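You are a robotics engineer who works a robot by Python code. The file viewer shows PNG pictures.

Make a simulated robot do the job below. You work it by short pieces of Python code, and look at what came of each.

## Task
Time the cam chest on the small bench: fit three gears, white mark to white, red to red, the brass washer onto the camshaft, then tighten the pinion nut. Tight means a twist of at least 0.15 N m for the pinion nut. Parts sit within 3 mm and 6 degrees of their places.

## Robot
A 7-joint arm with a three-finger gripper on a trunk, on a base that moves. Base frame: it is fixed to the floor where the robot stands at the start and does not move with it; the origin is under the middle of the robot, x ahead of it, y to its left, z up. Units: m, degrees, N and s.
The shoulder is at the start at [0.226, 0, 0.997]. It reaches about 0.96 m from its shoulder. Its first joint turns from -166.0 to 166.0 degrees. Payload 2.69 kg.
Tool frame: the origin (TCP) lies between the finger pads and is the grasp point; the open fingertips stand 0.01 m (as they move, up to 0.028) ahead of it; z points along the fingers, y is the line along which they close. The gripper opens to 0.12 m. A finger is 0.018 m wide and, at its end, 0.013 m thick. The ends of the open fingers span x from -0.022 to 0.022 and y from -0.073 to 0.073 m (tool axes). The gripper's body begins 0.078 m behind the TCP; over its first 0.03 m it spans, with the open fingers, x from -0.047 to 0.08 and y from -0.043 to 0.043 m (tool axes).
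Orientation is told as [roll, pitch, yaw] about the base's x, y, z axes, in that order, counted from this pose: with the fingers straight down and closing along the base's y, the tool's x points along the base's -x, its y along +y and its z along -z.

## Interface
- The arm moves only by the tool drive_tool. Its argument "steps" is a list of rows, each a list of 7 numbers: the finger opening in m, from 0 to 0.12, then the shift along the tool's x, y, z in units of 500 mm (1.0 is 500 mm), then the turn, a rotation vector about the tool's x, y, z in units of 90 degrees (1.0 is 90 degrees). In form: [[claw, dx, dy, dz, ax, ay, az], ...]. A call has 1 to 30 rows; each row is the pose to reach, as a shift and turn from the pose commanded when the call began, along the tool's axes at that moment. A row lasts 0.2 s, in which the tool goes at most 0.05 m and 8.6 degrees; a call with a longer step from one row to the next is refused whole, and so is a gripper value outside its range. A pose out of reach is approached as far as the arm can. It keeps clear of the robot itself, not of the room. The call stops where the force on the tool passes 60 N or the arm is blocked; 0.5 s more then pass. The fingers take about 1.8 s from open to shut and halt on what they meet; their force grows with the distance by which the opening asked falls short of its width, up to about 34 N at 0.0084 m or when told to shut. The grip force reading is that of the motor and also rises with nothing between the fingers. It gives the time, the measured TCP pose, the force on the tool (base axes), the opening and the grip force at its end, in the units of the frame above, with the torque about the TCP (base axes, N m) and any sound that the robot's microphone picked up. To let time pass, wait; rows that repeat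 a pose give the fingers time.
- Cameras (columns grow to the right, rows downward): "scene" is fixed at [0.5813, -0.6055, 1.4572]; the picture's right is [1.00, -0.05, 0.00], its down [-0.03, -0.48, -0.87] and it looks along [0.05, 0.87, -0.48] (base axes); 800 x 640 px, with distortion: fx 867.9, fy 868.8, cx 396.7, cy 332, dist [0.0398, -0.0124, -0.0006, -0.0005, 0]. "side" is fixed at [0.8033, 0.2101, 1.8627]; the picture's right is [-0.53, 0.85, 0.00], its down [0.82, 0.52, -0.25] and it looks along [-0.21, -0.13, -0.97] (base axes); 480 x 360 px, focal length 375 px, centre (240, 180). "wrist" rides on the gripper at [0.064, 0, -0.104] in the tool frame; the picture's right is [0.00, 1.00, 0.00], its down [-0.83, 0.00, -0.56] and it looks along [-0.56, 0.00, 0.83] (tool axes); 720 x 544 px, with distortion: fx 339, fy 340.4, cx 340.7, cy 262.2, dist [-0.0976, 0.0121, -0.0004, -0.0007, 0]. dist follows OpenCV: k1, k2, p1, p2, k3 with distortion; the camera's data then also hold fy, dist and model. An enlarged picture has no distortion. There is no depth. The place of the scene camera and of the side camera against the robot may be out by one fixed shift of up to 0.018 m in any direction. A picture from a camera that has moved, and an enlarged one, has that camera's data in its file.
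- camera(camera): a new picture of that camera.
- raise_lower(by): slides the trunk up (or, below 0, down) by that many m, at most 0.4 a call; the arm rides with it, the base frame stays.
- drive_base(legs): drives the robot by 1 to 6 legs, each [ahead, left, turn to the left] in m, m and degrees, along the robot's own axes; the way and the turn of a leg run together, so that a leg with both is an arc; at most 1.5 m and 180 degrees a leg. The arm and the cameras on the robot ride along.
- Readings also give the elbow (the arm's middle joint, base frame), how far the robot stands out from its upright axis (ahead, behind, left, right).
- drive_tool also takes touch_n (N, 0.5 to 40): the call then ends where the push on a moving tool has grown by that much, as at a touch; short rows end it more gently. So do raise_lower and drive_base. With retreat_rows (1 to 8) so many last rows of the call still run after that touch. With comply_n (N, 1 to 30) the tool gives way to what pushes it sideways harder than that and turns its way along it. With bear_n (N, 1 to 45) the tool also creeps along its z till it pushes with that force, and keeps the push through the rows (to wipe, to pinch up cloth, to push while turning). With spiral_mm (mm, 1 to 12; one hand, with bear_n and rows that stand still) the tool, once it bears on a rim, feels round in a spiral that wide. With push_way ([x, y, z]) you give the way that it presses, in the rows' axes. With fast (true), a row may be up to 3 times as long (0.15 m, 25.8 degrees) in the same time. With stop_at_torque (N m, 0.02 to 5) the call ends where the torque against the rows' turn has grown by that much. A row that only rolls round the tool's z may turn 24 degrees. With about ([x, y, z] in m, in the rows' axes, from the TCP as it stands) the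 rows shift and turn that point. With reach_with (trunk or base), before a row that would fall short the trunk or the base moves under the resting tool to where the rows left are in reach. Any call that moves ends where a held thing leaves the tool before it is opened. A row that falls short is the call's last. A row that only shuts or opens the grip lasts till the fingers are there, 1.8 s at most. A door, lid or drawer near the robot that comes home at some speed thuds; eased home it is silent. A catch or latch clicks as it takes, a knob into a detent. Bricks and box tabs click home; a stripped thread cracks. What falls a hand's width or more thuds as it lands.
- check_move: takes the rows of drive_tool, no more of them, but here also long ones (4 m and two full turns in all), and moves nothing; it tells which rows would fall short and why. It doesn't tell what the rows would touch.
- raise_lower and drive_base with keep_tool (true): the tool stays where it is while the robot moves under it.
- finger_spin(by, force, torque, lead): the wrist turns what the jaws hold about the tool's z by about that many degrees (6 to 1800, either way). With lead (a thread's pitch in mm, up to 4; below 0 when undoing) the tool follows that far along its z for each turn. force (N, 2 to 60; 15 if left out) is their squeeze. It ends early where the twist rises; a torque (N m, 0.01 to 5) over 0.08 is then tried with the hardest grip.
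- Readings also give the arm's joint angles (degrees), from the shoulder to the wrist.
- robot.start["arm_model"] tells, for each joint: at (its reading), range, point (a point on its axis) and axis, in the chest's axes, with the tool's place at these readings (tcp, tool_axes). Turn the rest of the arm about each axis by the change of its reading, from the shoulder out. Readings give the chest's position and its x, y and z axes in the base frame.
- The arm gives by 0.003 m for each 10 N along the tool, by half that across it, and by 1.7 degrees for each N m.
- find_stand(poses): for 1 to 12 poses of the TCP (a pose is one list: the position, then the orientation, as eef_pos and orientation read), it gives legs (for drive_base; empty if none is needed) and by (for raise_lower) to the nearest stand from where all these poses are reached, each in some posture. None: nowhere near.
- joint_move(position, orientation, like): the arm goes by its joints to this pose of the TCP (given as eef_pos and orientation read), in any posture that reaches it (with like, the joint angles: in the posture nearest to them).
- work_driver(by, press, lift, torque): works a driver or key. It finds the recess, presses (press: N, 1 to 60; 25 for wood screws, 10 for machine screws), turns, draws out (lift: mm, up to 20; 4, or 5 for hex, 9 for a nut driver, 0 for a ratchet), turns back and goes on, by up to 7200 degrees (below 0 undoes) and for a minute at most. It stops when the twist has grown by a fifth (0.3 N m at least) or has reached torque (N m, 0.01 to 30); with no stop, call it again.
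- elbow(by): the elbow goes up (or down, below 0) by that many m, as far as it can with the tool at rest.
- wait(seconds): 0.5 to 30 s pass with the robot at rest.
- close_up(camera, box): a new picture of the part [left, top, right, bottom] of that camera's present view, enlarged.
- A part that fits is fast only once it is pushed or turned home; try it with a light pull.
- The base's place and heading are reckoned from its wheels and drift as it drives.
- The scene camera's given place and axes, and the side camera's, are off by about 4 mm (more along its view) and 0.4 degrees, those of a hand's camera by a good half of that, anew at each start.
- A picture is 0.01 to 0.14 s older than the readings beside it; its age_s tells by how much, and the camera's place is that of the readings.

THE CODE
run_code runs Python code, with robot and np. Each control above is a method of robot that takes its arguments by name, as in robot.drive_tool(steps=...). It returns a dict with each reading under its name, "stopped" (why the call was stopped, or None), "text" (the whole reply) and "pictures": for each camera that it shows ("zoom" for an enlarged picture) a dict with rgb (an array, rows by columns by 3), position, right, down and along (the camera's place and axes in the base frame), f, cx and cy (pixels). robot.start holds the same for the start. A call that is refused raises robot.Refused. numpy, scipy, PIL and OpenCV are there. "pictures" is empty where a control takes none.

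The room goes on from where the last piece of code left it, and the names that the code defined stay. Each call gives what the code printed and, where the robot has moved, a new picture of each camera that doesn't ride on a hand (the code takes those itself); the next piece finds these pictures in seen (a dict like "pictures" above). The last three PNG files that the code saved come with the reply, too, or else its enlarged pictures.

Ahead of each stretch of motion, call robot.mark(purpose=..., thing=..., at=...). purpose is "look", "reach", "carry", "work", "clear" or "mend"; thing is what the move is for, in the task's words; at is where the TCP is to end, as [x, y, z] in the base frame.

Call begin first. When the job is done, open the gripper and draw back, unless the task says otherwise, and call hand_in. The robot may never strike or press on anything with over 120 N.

Request:
begin()

```text
The code runs in /workdir/runs/start0.
t: 0.0
eef_pos: [0.4617, -0.2091, 1.1576]
orientation: [0.1, 0.0, 0.0]
ft_force: [0.6, 0.4, -0.2]
wrist_torque: [0.0, 0.01, 0.01]
width: 0.12
grasp_force: 0.1
joint angles: [-26.7, 123.7, 48.0, 102.3, 43.1, 115.2, 80.0]
elbow: [0.4946, 0.1009, 1.2154]
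trunk travel left (down, up): [-0.574, 0.039]
robot x, y, heading: [-0.0006, -0.0017, 0.1]
stands out: [0.565, 0.306, 0.306, 0.306]
chest position: [0.1264, 0.0002, 0.9969]
chest axes: [[1.0, 0.0, 0.0], [0.0, 1.0, 0.0], [0.0, 0.0, 1.0]]
at 0 s; pictures: scene, side
```

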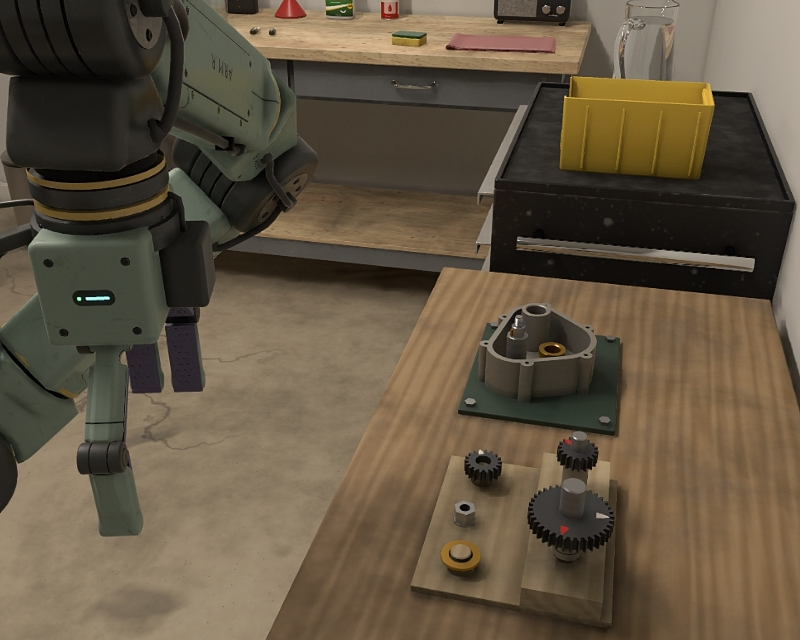

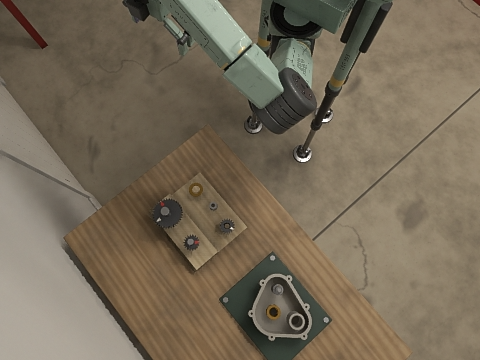

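```python
from PIL import Image
import json
print(robot.start.keys())
print(robot.start['arm_model'])
def save(p,name):
    Image.fromarray(p['rgb']).save(name)
a=robot.close_up(camera='scene',box=[450,285,640,437]);save(a['pictures']['zoom'],'a.png')
b=robot.close_up(camera='scene',box=[400,420,640,612]);save(b['pictures']['zoom'],'b.png')
c=robot.close_up(camera='side',box=[215,250,345,360]);save(c['pictures']['zoom'],'c.png')
for q in (a,b,c):
    z=q['pictures']['zoom'];print({k:(v if k!='rgb' else v.shape) for k,v in z.items()})
```

```text
dict_keys(['stopped', 'text', 't', 'eef_pos', 'orientation', 'ft_force', 'wrist_torque', 'width', 'grasp_force', 'joint angles', 'elbow', 'trunk travel left (down, up)', 'robot x, y, heading', 'stands out', 'chest position', 'chest axes', 'pictures', 'arm_model'])
{'at': [-26.67, 123.69, 48.01, 102.34, 43.1, 115.16, 80.02], 'range': [[-164.0, 164.0], [-66.0, 124.0], [-147.0, 147.0], [2.0, 147.0], [-164.0, 164.0], [-115.0, 115.0], [-172.0, 172.0]], 'point': [[0.1, 0.0, 0.1], [0.1, 0.0, 0.0], [0.1803, 0.0403, 0.0599], [0.3677, 0.1051, 0.2193], [0.3753, 0.0091, 0.2916], [0.3369, -0.2092, 0.3957], [0.3369, -0.2092, 0.3257]], 'axis': [[0.0, 0.0, -1.0], [0.4488, -0.8936, 0.0], [0.7435, 0.3735, 0.5547], [0.6687, -0.4127, -0.6185], [-0.1569, -0.8914, 0.4252], [0.9849, -0.1734, -0.0001], [-0.0001, 0.0, -1.0]], 'slides': [False, False, False, False, False, False, False], 'tcp': [0.3369, -0.2092, 0.1603], 'tool_axes': [[-1.0, 0.0, 0.0001], [0.0, 1.0, 0.0], [-0.0001, 0.0, -1.0]]}
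{'position': array([ 0.5813, -0.6055,  1.4572]), 'right': array([ 0.9986, -0.0524,  0.    ]), 'down': array([-0.0254, -0.4839, -0.8747]), 'along': array([ 0.0459,  0.8735, -0.4846]), 'f': 3659.0, 'cx': -223.9, 'cy': 197.9, 'age_s': 0.075, 'rgb': (640, 800, 3)}
{'position': array([ 0.5813, -0.6055,  1.4572]), 'right': array([ 0.9986, -0.0524,  0.    ]), 'down': array([-0.0254, -0.4839, -0.8747]), 'along': array([ 0.0459,  0.8735, -0.4846]), 'f': 2901.4, 'cx': -11.1, 'cy': -292.6, 'age_s': 0.075, 'rgb': (640, 800, 3)}
{'position': array([0.8033, 0.2101, 1.8627]), 'right': array([-0.5338,  0.8456,  0.    ]), 'down': array([ 0.8187,  0.5168, -0.2505]), 'along': array([-0.2118, -0.1337, -0.9681]), 'f': 1227.1, 'cx': 109.1, 'cy': -229.1, 'age_s': 0.083, 'rgb': (360, 480, 3)}
at 0 s; pictures: a.png, b.png, c.png
```

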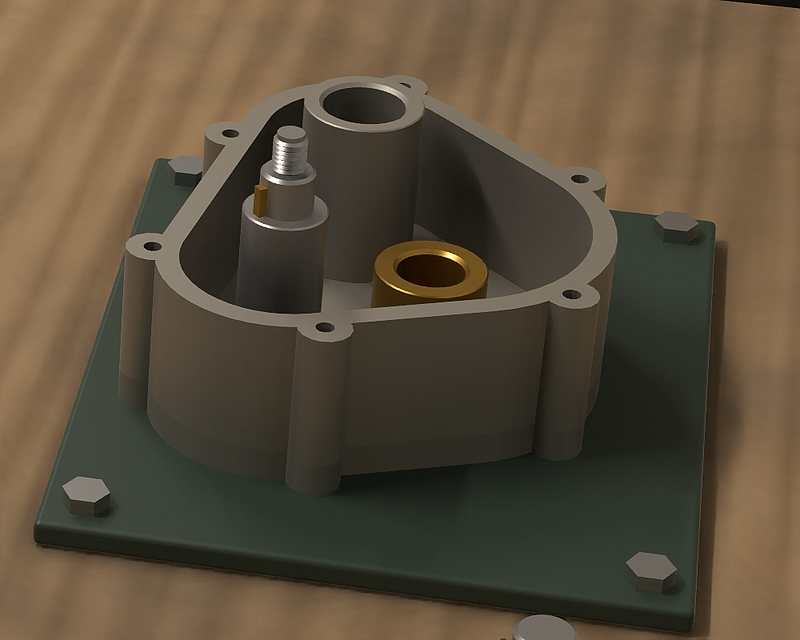

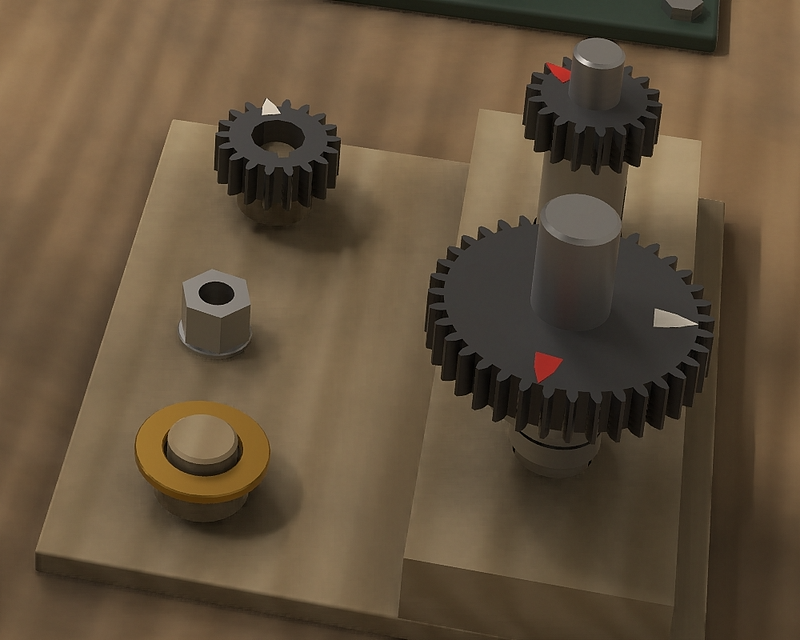

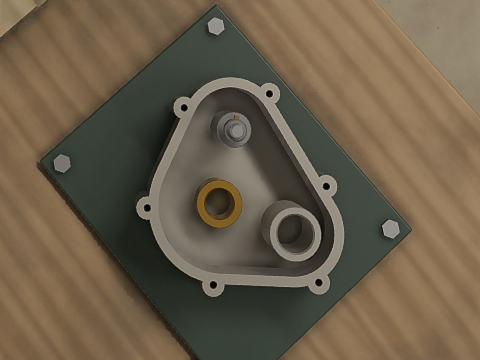

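```python
Z={}
def zoom(cam,box,name):
    q=robot.close_up(camera=cam,box=box)['pictures']['zoom'];Z[name]=q;save(q,name+'.png');return q
zoom('side',[145,170,255,275],'s_board')
zoom('side',[245,268,325,345],'s_chest')
w=robot.camera(camera='wrist')['pictures']['wrist'];save(w,'w.png')
print({k:(v if k!='rgb' else v.shape) for k,v in w.items()})
```

```text
{'position': array([ 0.4001, -0.208 ,  1.2618]), 'right': array([-0.005 ,  1.    , -0.0012]), 'down': array([0.8311, 0.0049, 0.5562]), 'along': array([ 0.5562,  0.0018, -0.8311]), 'f': 339.0, 'cx': 340.7, 'cy': 262.2, 'fy': 340.4, 'dist': array([-0.0976,  0.0121, -0.0004, -0.0007,  0.    ]), 'model': 'radial', 'age_s': 0.085, 'rgb': (544, 720, 3)}
at 0 s; pictures: s_board.png, s_chest.png, w.png
```

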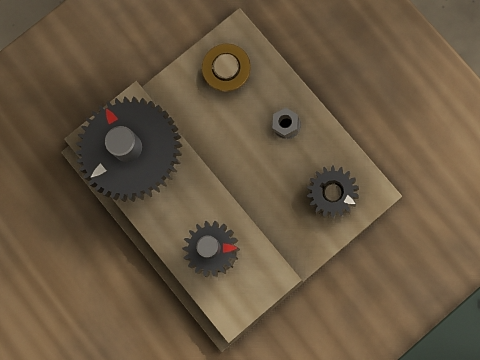

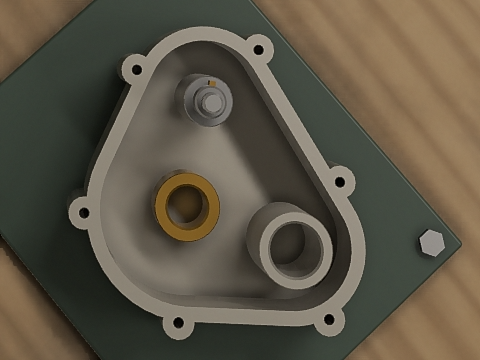

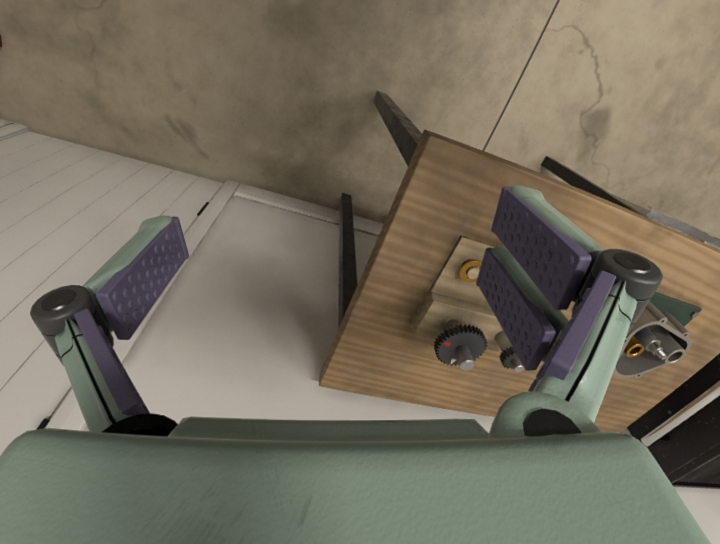

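```python
zoom('scene',[425,430,558,536],'c_pin')
zoom('scene',[510,420,643,526],'c_idl')
zoom('scene',[505,465,638,571],'c_cam')
```

```text
at 0 s; pictures: c_pin.png, c_idl.png, c_cam.png
```

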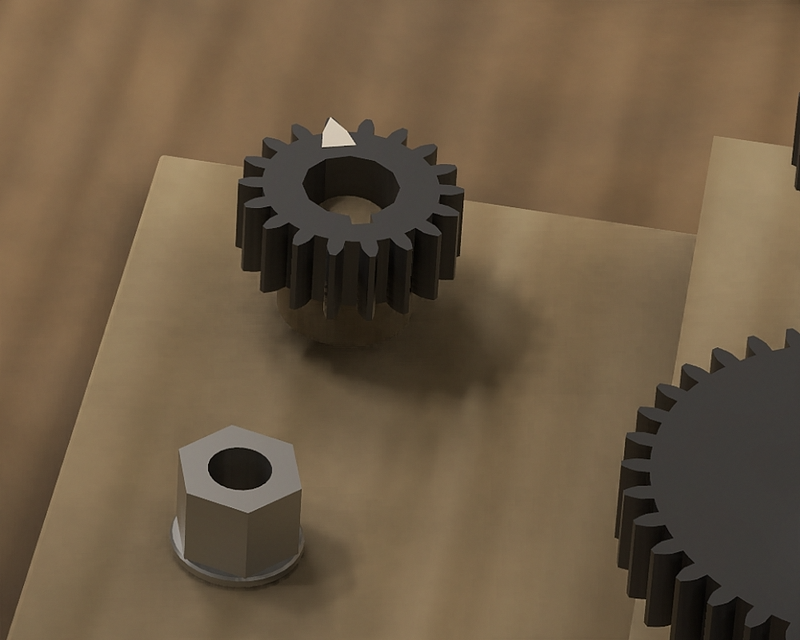

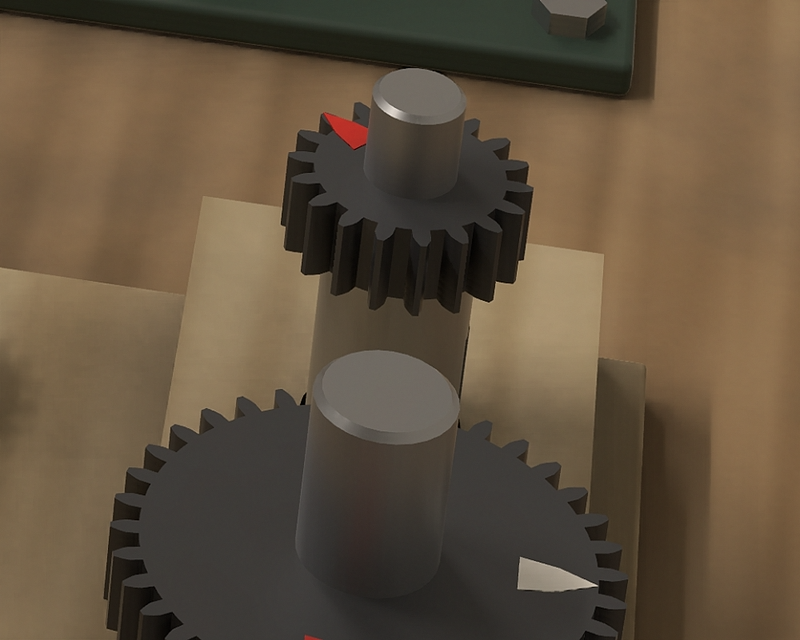

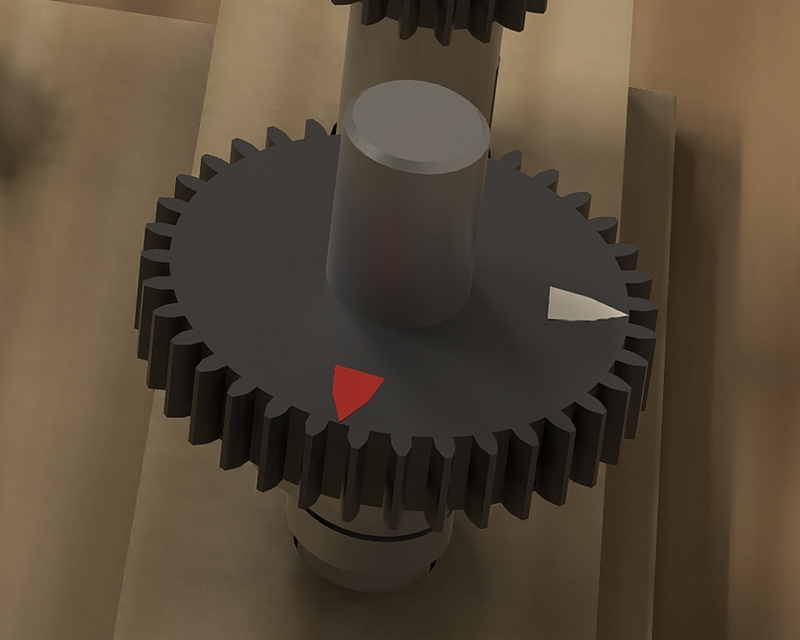

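```python
zoom('scene',[470,292,603,398],'c_chest')
zoom('scene',[400,490,533,596],'c_wash')
def up(q,k,name):
    im=Image.fromarray(q['rgb']);im.resize((im.width*k,im.height*k),Image.LANCZOS).save(name)
zoom('side',[145,190,225,255],'s_gears');up(Z['s_gears'],2,'s_gears.png')
```

```text
at 0 s; pictures: c_chest.png, c_wash.png, s_gears.png
```

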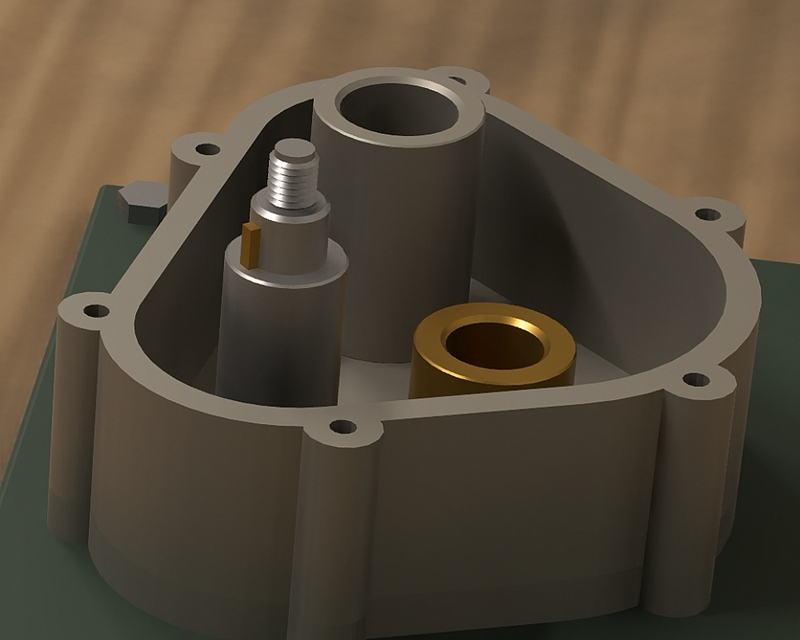

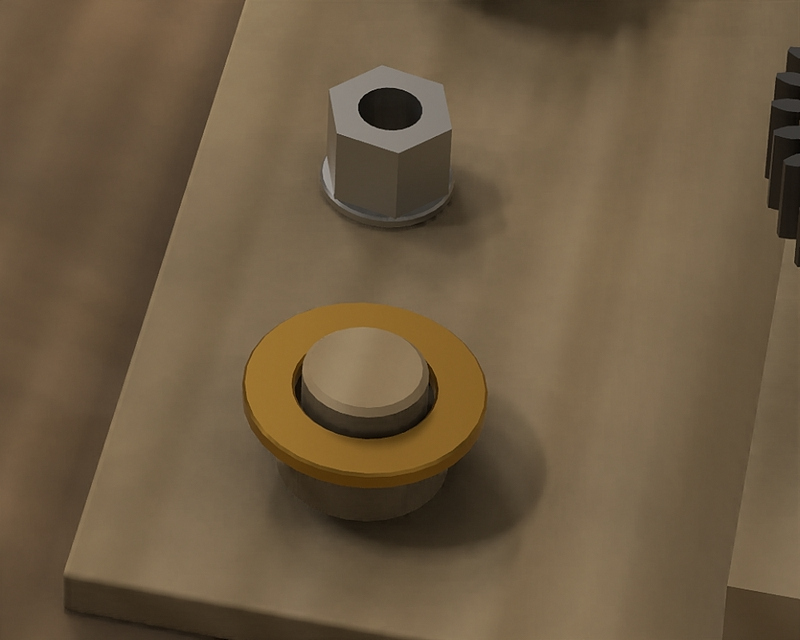

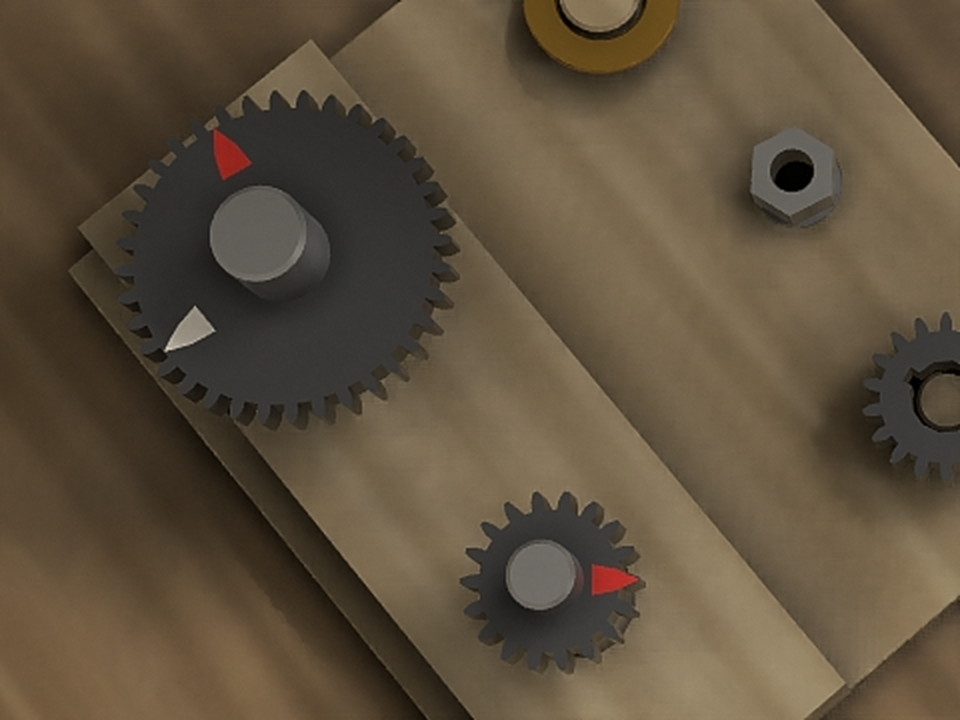

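```python
import cv2
np.set_printoptions(precision=4,suppress=True,linewidth=150)
def ray(p,u,v):
    if 'dist' in p and p.get('dist') is not None:
        K=np.array([[p['f'],0,p['cx']],[0,p.get('fy',p['f']),p['cy']],[0,0,1]])
        x,y=cv2.undistortPoints(np.array([[[u,v]]],float),K,np.array(p['dist']),criteria=(3,50,1e-10)).ravel() if False else cv2.undistortPointsIter(np.array([[[u,v]]],float),K,np.array(p['dist']),None,None,(3,50,1e-10)).ravel()
    else:
        x,y=(u-p['cx'])/p['f'],(v-p['cy'])/p['f']
    d=np.array(p['right'])*x+np.array(p['down'])*y+np.array(p['along'])
    return np.array(p['position'],float),d/np.linalg.norm(d)
def proj(p,X):
    X=np.atleast_2d(X)-np.array(p['position'])
    z=X@np.array(p['along']);x=X@np.array(p['right'])/z;y=X@np.array(p['down'])/z
    if 'dist' in p and p.get('dist') is not None:
        k1,k2,p1,p2,k3=p['dist'];r2=x*x+y*y;k=1+k1*r2+k2*r2**2+k3*r2**3
        x,y=x*k+2*p1*x*y+p2*(r2+2*x*x),y*k+p1*(r2+2*y*y)+2*p2*x*y
    return np.c_[x*p['f']+p['cx'],y*p.get('fy',p['f'])+p['cy']]
def tri(*rs):
    A=np.zeros((3,3));b=np.zeros(3)
    for o,d in rs:
        M=np.eye(3)-np.outer(d,d);A+=M;b+=M@o
    X=np.linalg.solve(A,b)
    return X,[float(np.round(np.linalg.norm(np.cross(X-o,d))*1000,2)) for o,d in rs]
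def onz(p,u,v,z):
    o,d=ray(p,u,v);return o+d*(z-o[2])/d[2]
Z['a']=a['pictures']['zoom'];Z['b']=b['pictures']['zoom'];Z['c']=c['pictures']['zoom']
C={'camtop':(('c_cam',416,120),('s_gears',128.3,116.3)),
'idltop':(('c_idl',418,92),('s_gears',270,287.3)),
'nuttop':(('c_pin',240,468),('s_gears',395.7,85)),
'pintop':(('c_pin',351,186),('s_board',332,192)),
'washpeg':(('c_wash',365,367),('s_board',225.5,65.5)),
'camwhite':(('c_cam',629,315),('s_gears',82,175)),
'camred':(('c_cam',340,421),('s_gears',107.5,64.5)),
'idlred':(('c_idl',324,114),('s_gears',319,290)),
'crank':(('c_chest',294,148),('s_chest',211,102)),
'bush':(('c_chest',495,343),('s_chest',187,207)),
'boss':(('c_chest',399,108),('s_chest',296,250)),
'h1':(('c_chest',96,311),('s_chest',259,49.5)),
'h2':(('c_chest',343,427),('s_chest',136.5,69.5)),
'h3':(('c_chest',696,380),('s_chest',84,212.5)),
'h4':(('c_chest',708,214),('s_chest',178.5,323)),
'h6':(('c_chest',208,149),('s_chest',340,182.5)),
'b1':(('a',86,490),('c',216,26)),
'b2':(('a',651,566),('c',62,163)),
}
for k,(m,n) in C.items():
    print(k,*tri(ray(Z[m[0]],*m[1:]),ray(Z[n[0]],*n[1:])))
```

```text
camtop [ 0.7677 -0.0221  0.9784] [2.55, 2.55]
idltop [0.7954 0.0683 0.9646] [2.55, 2.55]
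nuttop [0.685  0.0535 0.8922] [1.93, 1.93]
pintop [0.7118 0.1145 0.9018] [2.43, 2.43]
washpeg [ 0.6733 -0.0089  0.8949] [1.88, 1.88]
camwhite [ 0.7992 -0.032   0.9493] [2.32, 2.32]
camred [ 0.7526 -0.0514  0.9489] [2.23, 2.23]
idlred [0.7851 0.0844 0.949 ] [2.34, 2.34]
crank [0.7775 0.3008 0.9709] [2.57, 2.57]
bush [0.8272 0.3227 0.9121] [2.33, 2.33]
boss [0.815  0.3754 0.94  ] [2.21, 2.21]
h1 [0.7413 0.3126 0.9281] [2.03, 2.03]
h2 [0.7833 0.2644 0.9282] [2.24, 2.24]
h3 [0.8568 0.2783 0.9285] [2.31, 2.31]
h4 [0.8757 0.3453 0.929 ] [2.35, 2.35]
h6 [0.7754 0.3802 0.9286] [2.25, 2.25]
b1 [0.7166 0.2561 0.8815] [2.01, 2.01]
b2 [0.8669 0.2098 0.8822] [2.28, 2.28]
at 0 s; pictures: none, as the robot has not moved
```

```python
zoom('wrist',[420,300,540,391],'w0_cam')
zoom('wrist',[590,295,710,386],'w0_chest')
zoom('scene',[40,290,290,560],'c0_fing')
print({k:(v if k!='rgb' else v.shape) for k,v in Z['w0_chest'].items()})
# bench corners
for u,v in [(204,126),(64,238),(412,358)]:
    print(onz(robot.start['pictures']['side'],u,v,0.87))
for u,v in [(443,268),(770,300),(270,638)]:
    print(onz(robot.start['pictures']['scene'],u,v,0.87))
print(robot.start['pictures']['scene'].keys())
```

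```text
{'position': array([ 0.4001, -0.208 ,  1.2618]), 'right': array([-0.005 ,  1.    , -0.0012]), 'down': array([0.8311, 0.0049, 0.5562]), 'along': array([ 0.5562,  0.0018, -0.8311]), 'f': 1487.9, 'cx': -1161.4, 'cy': -117.4, 'age_s': 0.085, 'rgb': (546, 720, 3)}
[ 0.5067 -0.0981  0.87  ]
[ 0.9664 -0.2343  0.87  ]
[0.7412 0.6664 0.87  ]
[0.7225 0.6611 0.87  ]
[1.1957 0.5214 0.87  ]
[ 0.5012 -0.0774  0.87  ]
dict_keys(['position', 'right', 'down', 'along', 'f', 'cx', 'cy', 'fy', 'dist', 'model', 'age_s', 'rgb'])
at 0 s; pictures: w0_cam.png, w0_chest.png, c0_fing.png
```

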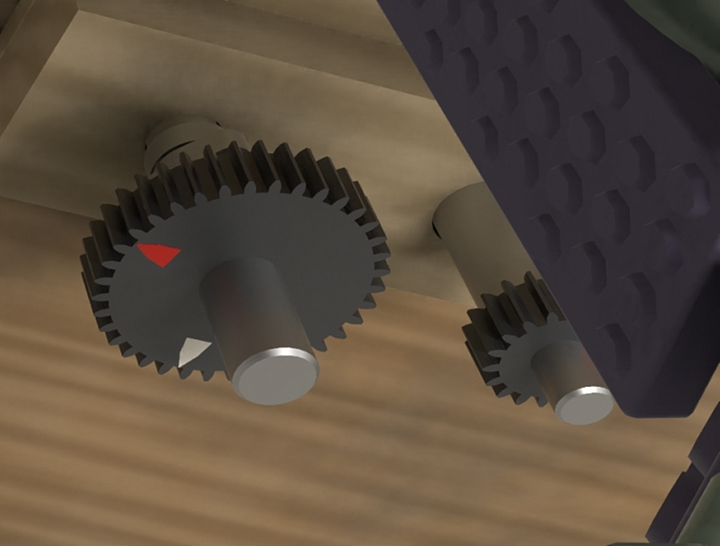

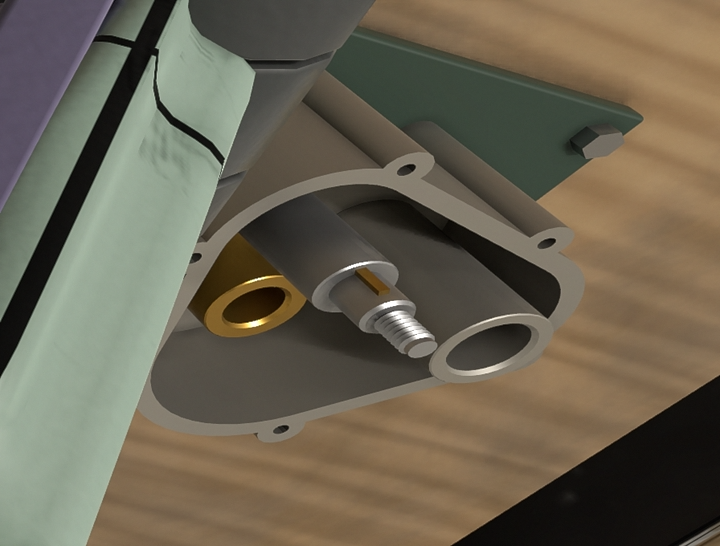

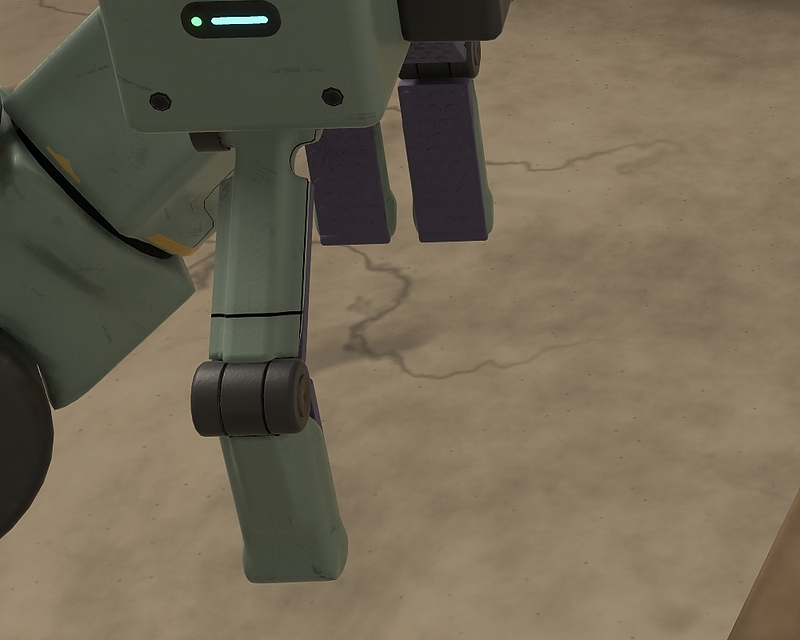

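```python
from scipy.spatial.transform import Rotation as Rot
from scipy.optimize import least_squares
R0=np.diag([-1.,1,-1])
def Rof(o): return Rot.from_euler('xyz',o,degrees=True).as_matrix()@R0
am=robot.start['arm_model']
def fk(q):
    T=np.eye(4)
    for i in range(7):
        R=Rot.from_rotvec(np.array(am['axis'][i])/np.linalg.norm(am['axis'][i])*np.radians(q[i]-am['at'][i])).as_matrix();p=np.array(am['point'][i])
        M=np.eye(4);M[:3,:3]=R;M[:3,3]=p-R@p;T=T@M
    return T[:3,:3]@np.array(am['tcp'])+T[:3,3],T[:3,:3]@np.array(am['tool_axes']).T
rg=np.array(am['range'])
def ik(p,yaw,chest,q0):
    Rt=Rof([0,0,yaw])
    def f(q):
        a,R=fk(q)
        return np.r_[(a+chest-p)*1000,Rot.from_matrix(R@Rt.T).as_rotvec()*300,0.3*((q-rg.mean(1))/(rg[:,1]-rg[:,0])*2)**3]
    s=least_squares(f,np.clip(q0,rg[:,0]+.1,rg[:,1]-.1),bounds=(rg[:,0],rg[:,1]))
    return s.x,np.linalg.norm(s.fun[:6])
P={'pin':[0.712,0.114,0.915],'cam':[0.768,-0.022,0.98],'camup':[0.768,-0.022,1.07],'wash':[0.673,-0.009,0.915],'crank':[0.778,0.301,0.97],'bushup':[0.827,0.323,1.08],'bossup':[0.815,0.375,1.06],'boss':[0.815,0.375,0.98]}
print(robot.find_stand(poses=[v+[0,0,0] for v in P.values()])['text'])
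for base in [(0,0,0),(0.1,0,0.03),(0.12,0.1,0.03)]:
    print(base)
    for k,v in P.items():
        q,e=ik(np.array(v),0,np.array([0.1264,0,0.997])+base,np.array(am['at']));print(' ',k,q.round(0),round(e,2))
```

```text
legs: [[0.15, 0.15, 0.0]]
by: 0.0
(0, 0, 0)
  pin [-64. 104.  79.  99.  75.  98. 143.] 0.0
  cam [-42. 109.  78.  83.  72. 104. 135.] 0.0
  camup [-38. 115.  74.  72.  69. 112. 138.] 0.0
  wash [-56. 104.  77. 110.  72.  97. 124.] 0.0
  crank [-60. 100.  71.  65.  90. 111. 172.] 17.6
  bushup [-54. 109.  69.  51.  90. 112. 172.] 72.74
  bossup [-59. 107.  70.  55.  90. 109. 172.] 90.1
  boss [-61. 103.  76.  59.  90. 104. 172.] 74.19
(0.1, 0, 0.03)
  pin [-78. 101.  77. 120.  73.  95. 136.] 0.0
  cam [-54. 106.  73. 108.  69. 100. 122.] 0.0
  camup [-52. 113.  66.  99.  63. 108. 124.] 0.0
  wash [-66. 102.  74. 130.  70.  94. 114.] 0.0
  crank [-79. 104.  78.  87.  76. 102. 169.] 0.0
  bushup [-67. 107.  68.  67.  83. 115. 172.] 25.74
  bossup [-71. 102.  65.  70.  88. 115. 172.] 49.18
  boss [-73.  97.  70.  75.  90. 109. 172.] 38.44
(0.12, 0.1, 0.03)
  pin [-68. 102.  75. 127.  71.  95. 119.] 0.0
  cam [-42. 107.  73. 109.  68. 100. 109.] 0.0
  camup [-40. 113.  66.  99.  62. 108. 111.] 0.0
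  wash [-49. 102.  74. 130.  70.  94.  97.] 0.0
  crank [-78. 104.  75. 102.  72. 101. 153.] 0.0
  bushup [-68. 112.  72.  78.  70. 111. 162.] 0.0
  bossup [-72. 111.  73.  77.  72. 110. 169.] 0.0
  boss [-75. 105.  78.  86.  76. 103. 166.] 0.0
at 0 s; pictures: scene, side
```

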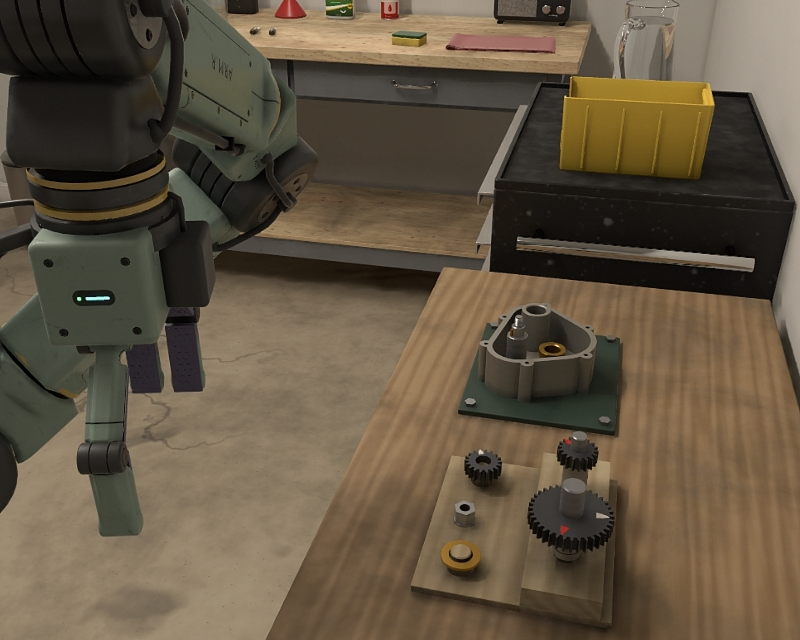

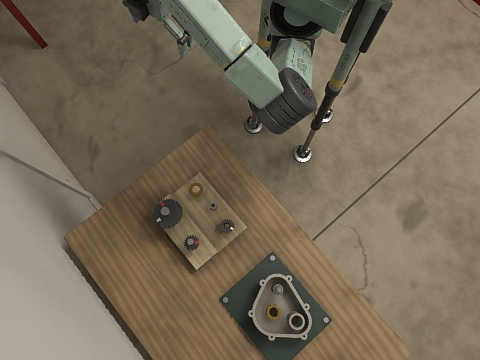

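```python
OBS=[]
for k,(m,n) in C.items():
    OBS+= [(k,)+m,(k,)+n]
OBS+=[('camtop','w0_cam',276.5,379),('idltop','w0_cam',585,407),('camwhite','w0_cam',179,367),('camred','w0_cam',135,244),
('crank','w0_chest',422,348.5),('bush','w0_chest',255,306.5),('boss','w0_chest',491,348),('h1','w0_chest',406,170),('h6','w0_chest',547,242),('h4','w0_chest',281,429)]
CAMOF={k:('scene' if k[0]=='c' and k!='c' or k in 'ab' else 'side' if k[0]=='s' or k=='c' else 'wrist') for k in Z}
print(CAMOF)
def corr(p,e):
    # e: shift (3, camera axes) and turn (3, camera axes)
    B=np.c_[p['right'],p['down'],p['along']]
    U,_,Vt=np.linalg.svd(B);B=U@Vt
    B2=B@Rot.from_rotvec(e[3:6]).as_matrix()
    q=dict(p);q['position']=np.array(p['position'])+B@e[:3];q['right'],q['down'],q['along']=B2.T
    return q
T0=(np.array(robot.start['eef_pos']),Rof(robot.start['orientation']))
KN=[('c0_fing',321,245,[0.022,0.06,0.01]),('c0_fing',390,243,[0.004,0.06,0.01]),('c0_fing',420,242,[-0.004,0.06,0.01]),('c0_fing',488,240,[-0.022,0.06,0.01])]
names=list(C)
X0={k:tri(ray(Z[m[0]],*m[1:]),ray(Z[n[0]],*n[1:]))[0] for k,(m,n) in C.items()}
def res(x):
    E={'scene':x[0:6],'side':x[6:12],'wrist':x[12:18]};sh=x[18:21];X=dict(zip(names,x[21:].reshape(-1,3)))
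    PP={}
    for k in Z:
        PP[k]=corr(Z[k],E[CAMOF[k]])
        if CAMOF[k]!='wrist':PP[k]['position']=PP[k]['position']+sh
    r=[]
    for k,z,u,v in OBS: r+=list((proj(PP[z],X[k])[0]-[u,v])/1.0)
    for z,u,v,t in KN: r+=list((proj(PP[z],T0[0]+T0[1]@t)[0]-[u,v])/4)
    for c,s,t in(('scene',.004,.4),('side',.004,.4),('wrist',.002,.25)):
        r+=list(E[c][:3]/s)+list(E[c][3:]/np.radians(t))
    r+=list(sh/0.01)
    hs=np.array([X[k][2] for k in names if k[0]=='h']);r+=list((hs-hs.mean())/0.0002)
    return np.array(r)
s=least_squares(res,np.r_[np.zeros(21),np.ravel([X0[k] for k in names])],x_scale=0.001)
print(s.x[:18].reshape(3,6),s.x[18:21]);print(np.abs(s.fun).max(),np.sqrt(np.mean(s.fun**2)))
X1=dict(zip(names,s.x[21:].reshape(-1,3)))
for k in names:print(k,X1[k],X1[k]-X0[k])
print(robot.start['text'])
```

```text
{'s_board': 'side', 's_chest': 'side', 'c_pin': 'scene', 'c_idl': 'scene', 'c_cam': 'scene', 'c_chest': 'scene', 'c_wash': 'scene', 's_gears': 'side', 'a': 'scene', 'b': 'scene', 'c': 'side', 'w0_cam': 'wrist', 'w0_chest': 'wrist', 'c0_fing': 'scene'}
[[ 0.0024 -0.0001 -0.0021 -0.0043  0.0004  0.0035]
 [ 0.0017 -0.0013  0.0031 -0.0023  0.0004  0.0016]
 [-0.0001 -0.002  -0.0022  0.0005  0.0021  0.0014]] [-0.0017 -0.0098 -0.0096]
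1.1127345689576487 0.39119163730572487
camtop [ 0.7668 -0.0317  0.9637] [-0.0009 -0.0095 -0.0147]
idltop [0.7947 0.0585 0.9497] [-0.0008 -0.0097 -0.0149]
nuttop [0.684  0.0445 0.8767] [-0.001  -0.009  -0.0155]
pintop [0.7107 0.1056 0.8864] [-0.0011 -0.0088 -0.0155]
washpeg [ 0.6722 -0.018   0.8795] [-0.0011 -0.0091 -0.0155]
camwhite [ 0.7987 -0.0414  0.934 ] [-0.0005 -0.0094 -0.0153]
camred [ 0.7518 -0.0611  0.934 ] [-0.0008 -0.0097 -0.0149]
idlred [0.7845 0.0751 0.9338] [-0.0006 -0.0093 -0.0151]
crank [0.777  0.2925 0.9554] [-0.0004 -0.0083 -0.0155]
bush [0.8272 0.3142 0.8959] [-0.     -0.0085 -0.0162]
boss [0.8151 0.3673 0.924 ] [ 0.0001 -0.0082 -0.016 ]
h1 [0.7411 0.304  0.9126] [-0.0002 -0.0085 -0.0155]
h2 [0.783  0.2557 0.9125] [-0.0003 -0.0087 -0.0157]
h3 [0.8568 0.2695 0.9125] [ 0.0001 -0.0088 -0.016 ]
h4 [0.876  0.3369 0.9125] [ 0.0003 -0.0084 -0.0165]
h6 [0.7753 0.3722 0.9125] [-0.0002 -0.008  -0.0161]
b1 [0.716  0.2477 0.8655] [-0.0006 -0.0084 -0.0159]
b2 [0.8669 0.2008 0.8658] [ 0.     -0.009  -0.0164]
t: 0.0
eef_pos: [0.4617, -0.2091, 1.1576]
orientation: [0.1, 0.0, 0.0]
ft_force: [0.6, 0.4, -0.2]
wrist_torque: [0.0, 0.01, 0.01]
width: 0.12
grasp_force: 0.1
joint angles: [-26.7, 123.7, 48.0, 102.3, 43.1, 115.2, 80.0]
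elbow: [0.4946, 0.1009, 1.2154]
trunk travel left (down, up): [-0.574, 0.039]
robot x, y, heading: [-0.0006, -0.0017, 0.1]
stands out: [0.565, 0.306, 0.306, 0.306]
chest position: [0.1264, 0.0002, 0.9969]
chest axes: [[1.0, 0.0, 0.0], [0.0, 1.0, 0.0], [0.0, 0.0, 1.0]]
at 0 s; pictures: none, as the robot has not moved
```

```python
E1={'scene':s.x[0:6].copy(),'side':s.x[6:12].copy(),'wrist':s.x[12:18].copy()};SH=s.x[18:21].copy()
P={'pin':([0.711,0.106,0.90],94),'nut':([0.684,0.045,0.89],60),'cam':([0.767,-0.032,0.965],180),'camup':([0.767,-0.032,1.07],180),'wash':([0.672,-0.018,0.9],0),'crank':([0.777,0.293,0.955],24),'bushup':([0.827,0.314,1.07],40),'bossup':([0.815,0.367,1.05],170),'boss':([0.815,0.367,0.96],170)}
for base in [(0.14,0.16,0),(0.15,0.18,0)]:
    print(base)
    for k,(v,y) in P.items():
        q,e=ik(np.array(v),y,np.array([0.1264,0,0.997])+base,np.r_[am['at'][:6],130-y]);print(' ',k,q.round(0),round(e,2))
def fx(name):
    q=corr(Z[name],E1[CAMOF[name]])
    if CAMOF[name]!='wrist':q['position']=q['position']+SH
    return q
for m,n in [((480,109),(301,281)),((700,141),(228,343)),((403,559),(137,81)),((173,120),(402,196)),((36,551),(239,9))]:
    print(tri(ray(fx('b'),*m),ray(fx('s_board'),*n)))
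```

```text
(0.14, 0.16, 0)
  pin [-59. 104.  72. 129.  68.  95.  13.] 0.0
  nut [-49. 103.  73. 131.  69.  94.  35.] 0.0
  cam [-31. 108.  73. 106.  67. 101. -80.] 0.0
  camup [-29. 116.  65.  94.  61. 110. -77.] 0.0
  wash [-37. 104.  73. 128.  69.  95.  86.] 0.0
  crank [-76. 107.  72. 110.  68. 101. 118.] 0.0
  bushup [-67. 115.  69.  86.  64. 111. 112.] 0.0
  bossup [-73. 114.  71.  87.  65. 109. -11.] 0.0
  boss [-76. 108.  76.  96.  70. 101. -14.] 0.0
(0.15, 0.18, 0)
  pin [-56. 104.  72. 130.  68.  95.   9.] 0.0
  nut [-45. 103.  73. 132.  69.  94.  31.] 0.0
  cam [-29. 108.  73. 106.  67. 101. -83.] 0.0
  camup [-26. 116.  65.  94.  61. 110. -80.] 0.0
  wash [-33. 104.  73. 128.  69.  95.  82.] 0.0
  crank [-76. 107.  71. 112.  67. 100. 114.] 0.0
  bushup [-67. 115.  67.  89.  63. 111. 108.] 0.0
  bossup [-74. 114.  69.  90.  64. 109. -15.] 0.0
  boss [-76. 108.  75. 100.  69. 101. -18.] 0.0
(array([0.7784, 0.1214, 0.8822]), [0.29, 0.29])
(array([0.8442, 0.1005, 0.8825]), [0.41, 0.41])
(array([ 0.7189, -0.0685,  0.8816]), [0.15, 0.15])
(array([0.683 , 0.1502, 0.8601]), [0.2, 0.2])
(array([ 0.6249, -0.039 ,  0.8599]), [0.25, 0.25])
at 0 s; pictures: none, as the robot has not moved
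```

```python
robot.mark(purpose='reach',thing='pinion gear',at=[0.612,-0.029,1.158])
r=robot.drive_base(legs=[[0.15,0.18,0]]);print(r['text'])
LAST=r
w=robot.camera(camera='wrist')['pictures']['wrist'];save(w,'w.png')
```

```text
t: 2.1
eef_pos: [0.612, -0.0291, 1.1572]
orientation: [0.1, 0.0, -0.1]
ft_force: [-0.6, -0.6, 0.3]
wrist_torque: [0.05, -0.01, 0.0]
width: 0.12
grasp_force: 0.0
joint angles: [-26.7, 123.7, 48.0, 102.3, 43.1, 115.1, 80.0]
elbow: [0.6436, 0.2853, 1.2174]
trunk travel left (down, up): [-0.574, 0.039]
robot x, y, heading: [0.1511, 0.1828, 0.1]
stands out: [0.565, 0.306, 0.306, 0.306]
chest position: [0.2764, 0.1805, 0.9969]
chest axes: [[1.0, -0.002, 0.0003], [0.002, 1.0, 0.0004], [-0.0003, -0.0004, 1.0]]
at 2 s; pictures: scene, side, w.png
```

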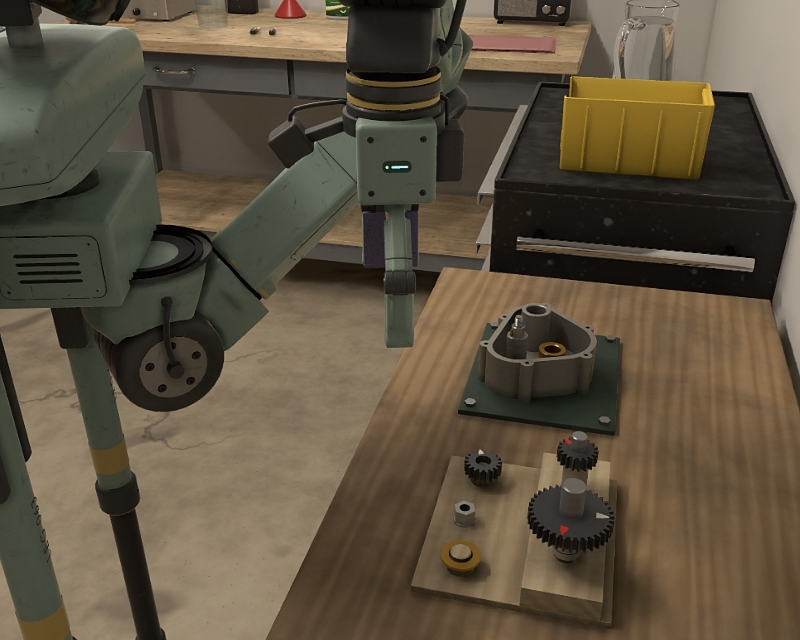

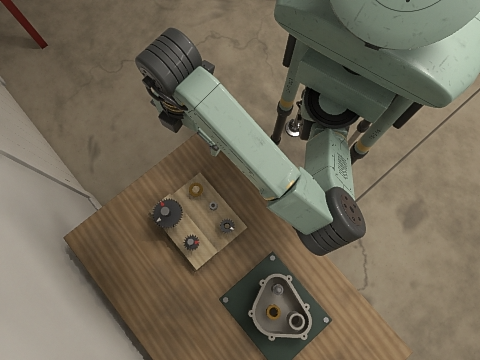

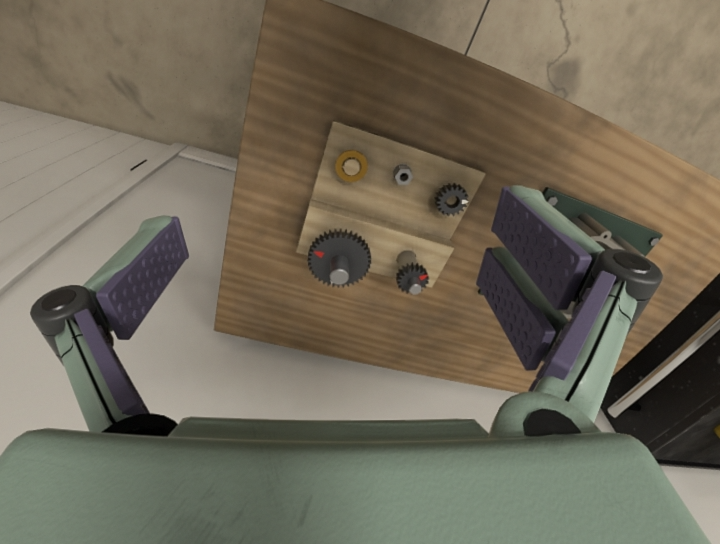

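```python
POSE={0:robot.start,1:LAST}
POSEOF={'w0_cam':0,'w0_chest':0}
def zoom(cam,box,name,pose=None):
    q=robot.close_up(camera=cam,box=[float(x) for x in box])['pictures']['zoom'];Z[name]=q;CAMOF[name]=cam;save(q,name+'.png')
    POSEOF[name]=max(POSE) if pose is None else pose
    return q
zoom('wrist',[315,135,435,226],'w1_a')
zoom('wrist',[285,212,405,303],'w1_b')
zoom('wrist',[350,178,510,299],'w1_c')
for n in('w1_a','w1_b','w1_c'):
    print(n,{k:proj(fx(n),X1[k])[0].round(1) for k in names[:8] if (0<proj(fx(n),X1[k])[0]).all() and (proj(fx(n),X1[k])[0]<[720,544]).all()})
```

```text
w1_a {'nuttop': array([507.4, 258.9]), 'washpeg': array([197. , 205.5])}
w1_b {'camtop': array([306.1, 394.3]), 'camwhite': array([260.8, 434.2]), 'camred': array([153.4, 239.7])}
w1_c {'idltop': array([273.9, 499.3]), 'nuttop': array([222.3,   8.7]), 'pintop': array([440.2, 115.3]), 'idlred': array([327.8, 434.4])}
at 2 s; pictures: w1_a.png, w1_b.png, w1_c.png
```

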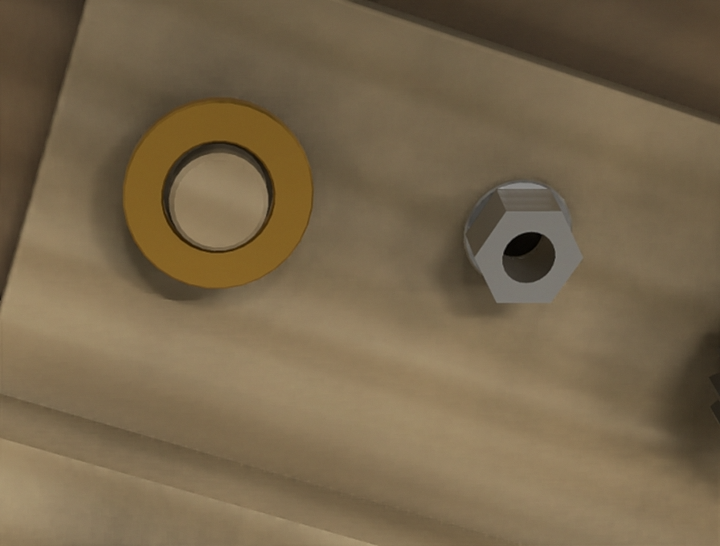

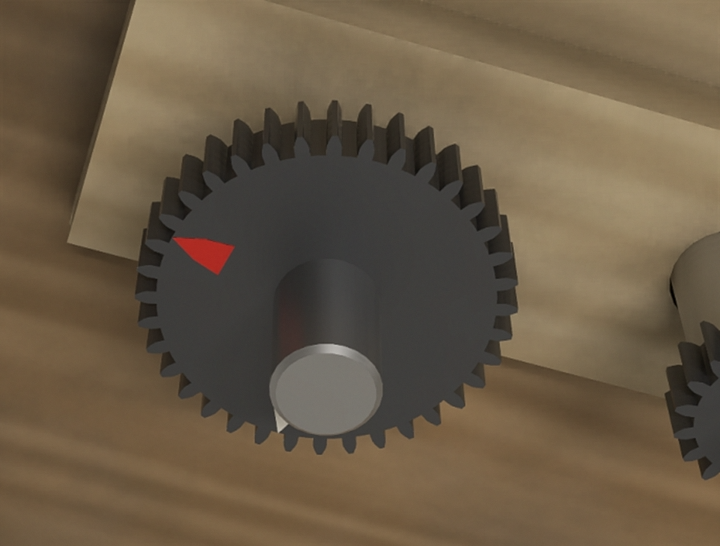

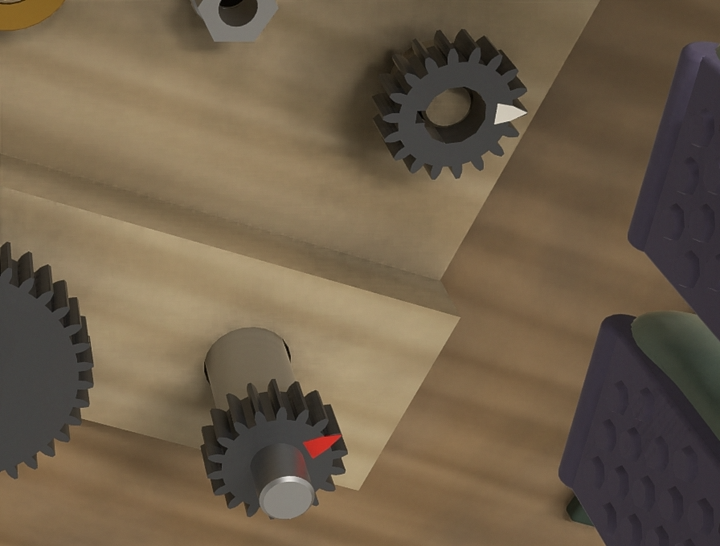

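```python
OBS+=[('nuttop','w1_a',528.5,257),('washpeg','w1_a',218.5,202),('camtop','w1_b',326,394),('camwhite','w1_b',278,434),('camred','w1_b',172,238),('idltop','w1_c',287,500),('pintop','w1_c',455.5,115),('idlred','w1_c',342,435)]
CMD={'p':np.array(LAST['eef_pos'],float),'R':Rof([0,0,0]),'yaw':0.0,'w':0.12}
def rowto(p,R,w):
    d=CMD['R'].T@(np.array(p)-CMD['p']);rv=Rot.from_matrix(CMD['R'].T@R).as_rotvec()
    return [float(w)]+[float(x) for x in d/0.5]+[float(x) for x in rv/(np.pi/2)]
def plan(wps,vmax=0.04,wmax=7.5,blend=0.02,nmin=2):
    # wps: list of (pos,yaw,width); a rounded polyline with eased ends
    pts=[np.r_[CMD['p'],CMD['yaw'],CMD['w']]]+[np.r_[p,y,w] for p,y,w in wps]
    pts=np.array(pts)
    seg=np.maximum(np.maximum(np.linalg.norm(np.diff(pts[:,:3],axis=0),axis=1)/vmax,np.abs(np.diff(pts[:,3]))/wmax),1e-3)
    S=np.r_[0,np.cumsum(seg)];L=S[-1]
    n=max(nmin,int(np.ceil(L+1.0)))
    v=np.ones(n)
    if n>2: v[0]=v[-1]=0.5
    ss=np.cumsum(v)/v.sum()*L
    return [np.array([np.interp(x,S,pts[:,j]) for j in range(5)]) for x in ss]
def go(wps,vmax=0.04,wmax=7.5,hold=0,nmin=2,quiet=False,**kw):
    global LAST
    Q=plan(wps,vmax,wmax,nmin=nmin);Q+= [Q[-1]]*hold
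    while Q:
        n=0
        while n<min(30,len(Q)) and abs(Q[n][3]-CMD['yaw'])<178:n+=1
        q,Q=Q[:n],Q[n:]
        LAST=robot.drive_tool(steps=[rowto(x[:3],Rof([0,0,x[3]]),x[4]) for x in q],**kw)
        if LAST['stopped']:
            print('STOPPED',LAST['stopped'])
            y=LAST['orientation'][2];y+=360*np.round((q[-1][3]-y)/360)
            CMD.update(p=np.array(LAST['eef_pos'],float),R=Rof([0,0,y]),yaw=y,w=q[-1][4]);break
        CMD.update(p=q[-1][:3].copy(),R=Rof([0,0,q[-1][3]]),yaw=q[-1][3],w=q[-1][4])
    POSE[max(POSE)+1]=LAST;LAST['cmd']=dict(CMD)
    if not quiet:print('pose',max(POSE),'cmd',CMD['p'],CMD['yaw']);print(LAST['text'])
    return LAST
robot.mark(purpose='reach',thing='pinion gear',at=[0.711,0.110,0.965])
r=go([([0.711,0.110,0.965],94,0.06)])
w=robot.camera(camera='wrist')['pictures']['wrist'];save(w,'w.png')
```

```text
pose 2 cmd [0.711 0.11  0.965] 94.0
t: 5.4
eef_pos: [0.713, 0.1097, 0.9645]
orientation: [0.1, 0.1, 93.9]
ft_force: [-0.3, -0.4, 0.6]
wrist_torque: [0.04, -0.01, -0.02]
width: 0.0597
grasp_force: 0.1
joint angles: [-57.5, 111.3, 65.7, 124.2, 58.6, 96.4, 12.9]
elbow: [0.5837, 0.441, 1.1418]
joints allow a turn about the tool's z of: [170.0, -190.0]
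trunk travel left (down, up): [-0.574, 0.039]
robot x, y, heading: [0.1514, 0.1833, 0.1]
stands out: [0.612, 0.306, 0.326, 0.306]
chest position: [0.2775, 0.181, 0.9972]
chest axes: [[1.0, -0.0019, 0.0001], [0.0019, 1.0, 0.0001], [-0.0001, -0.0001, 1.0]]
at 5 s; pictures: scene, side, w.png
```

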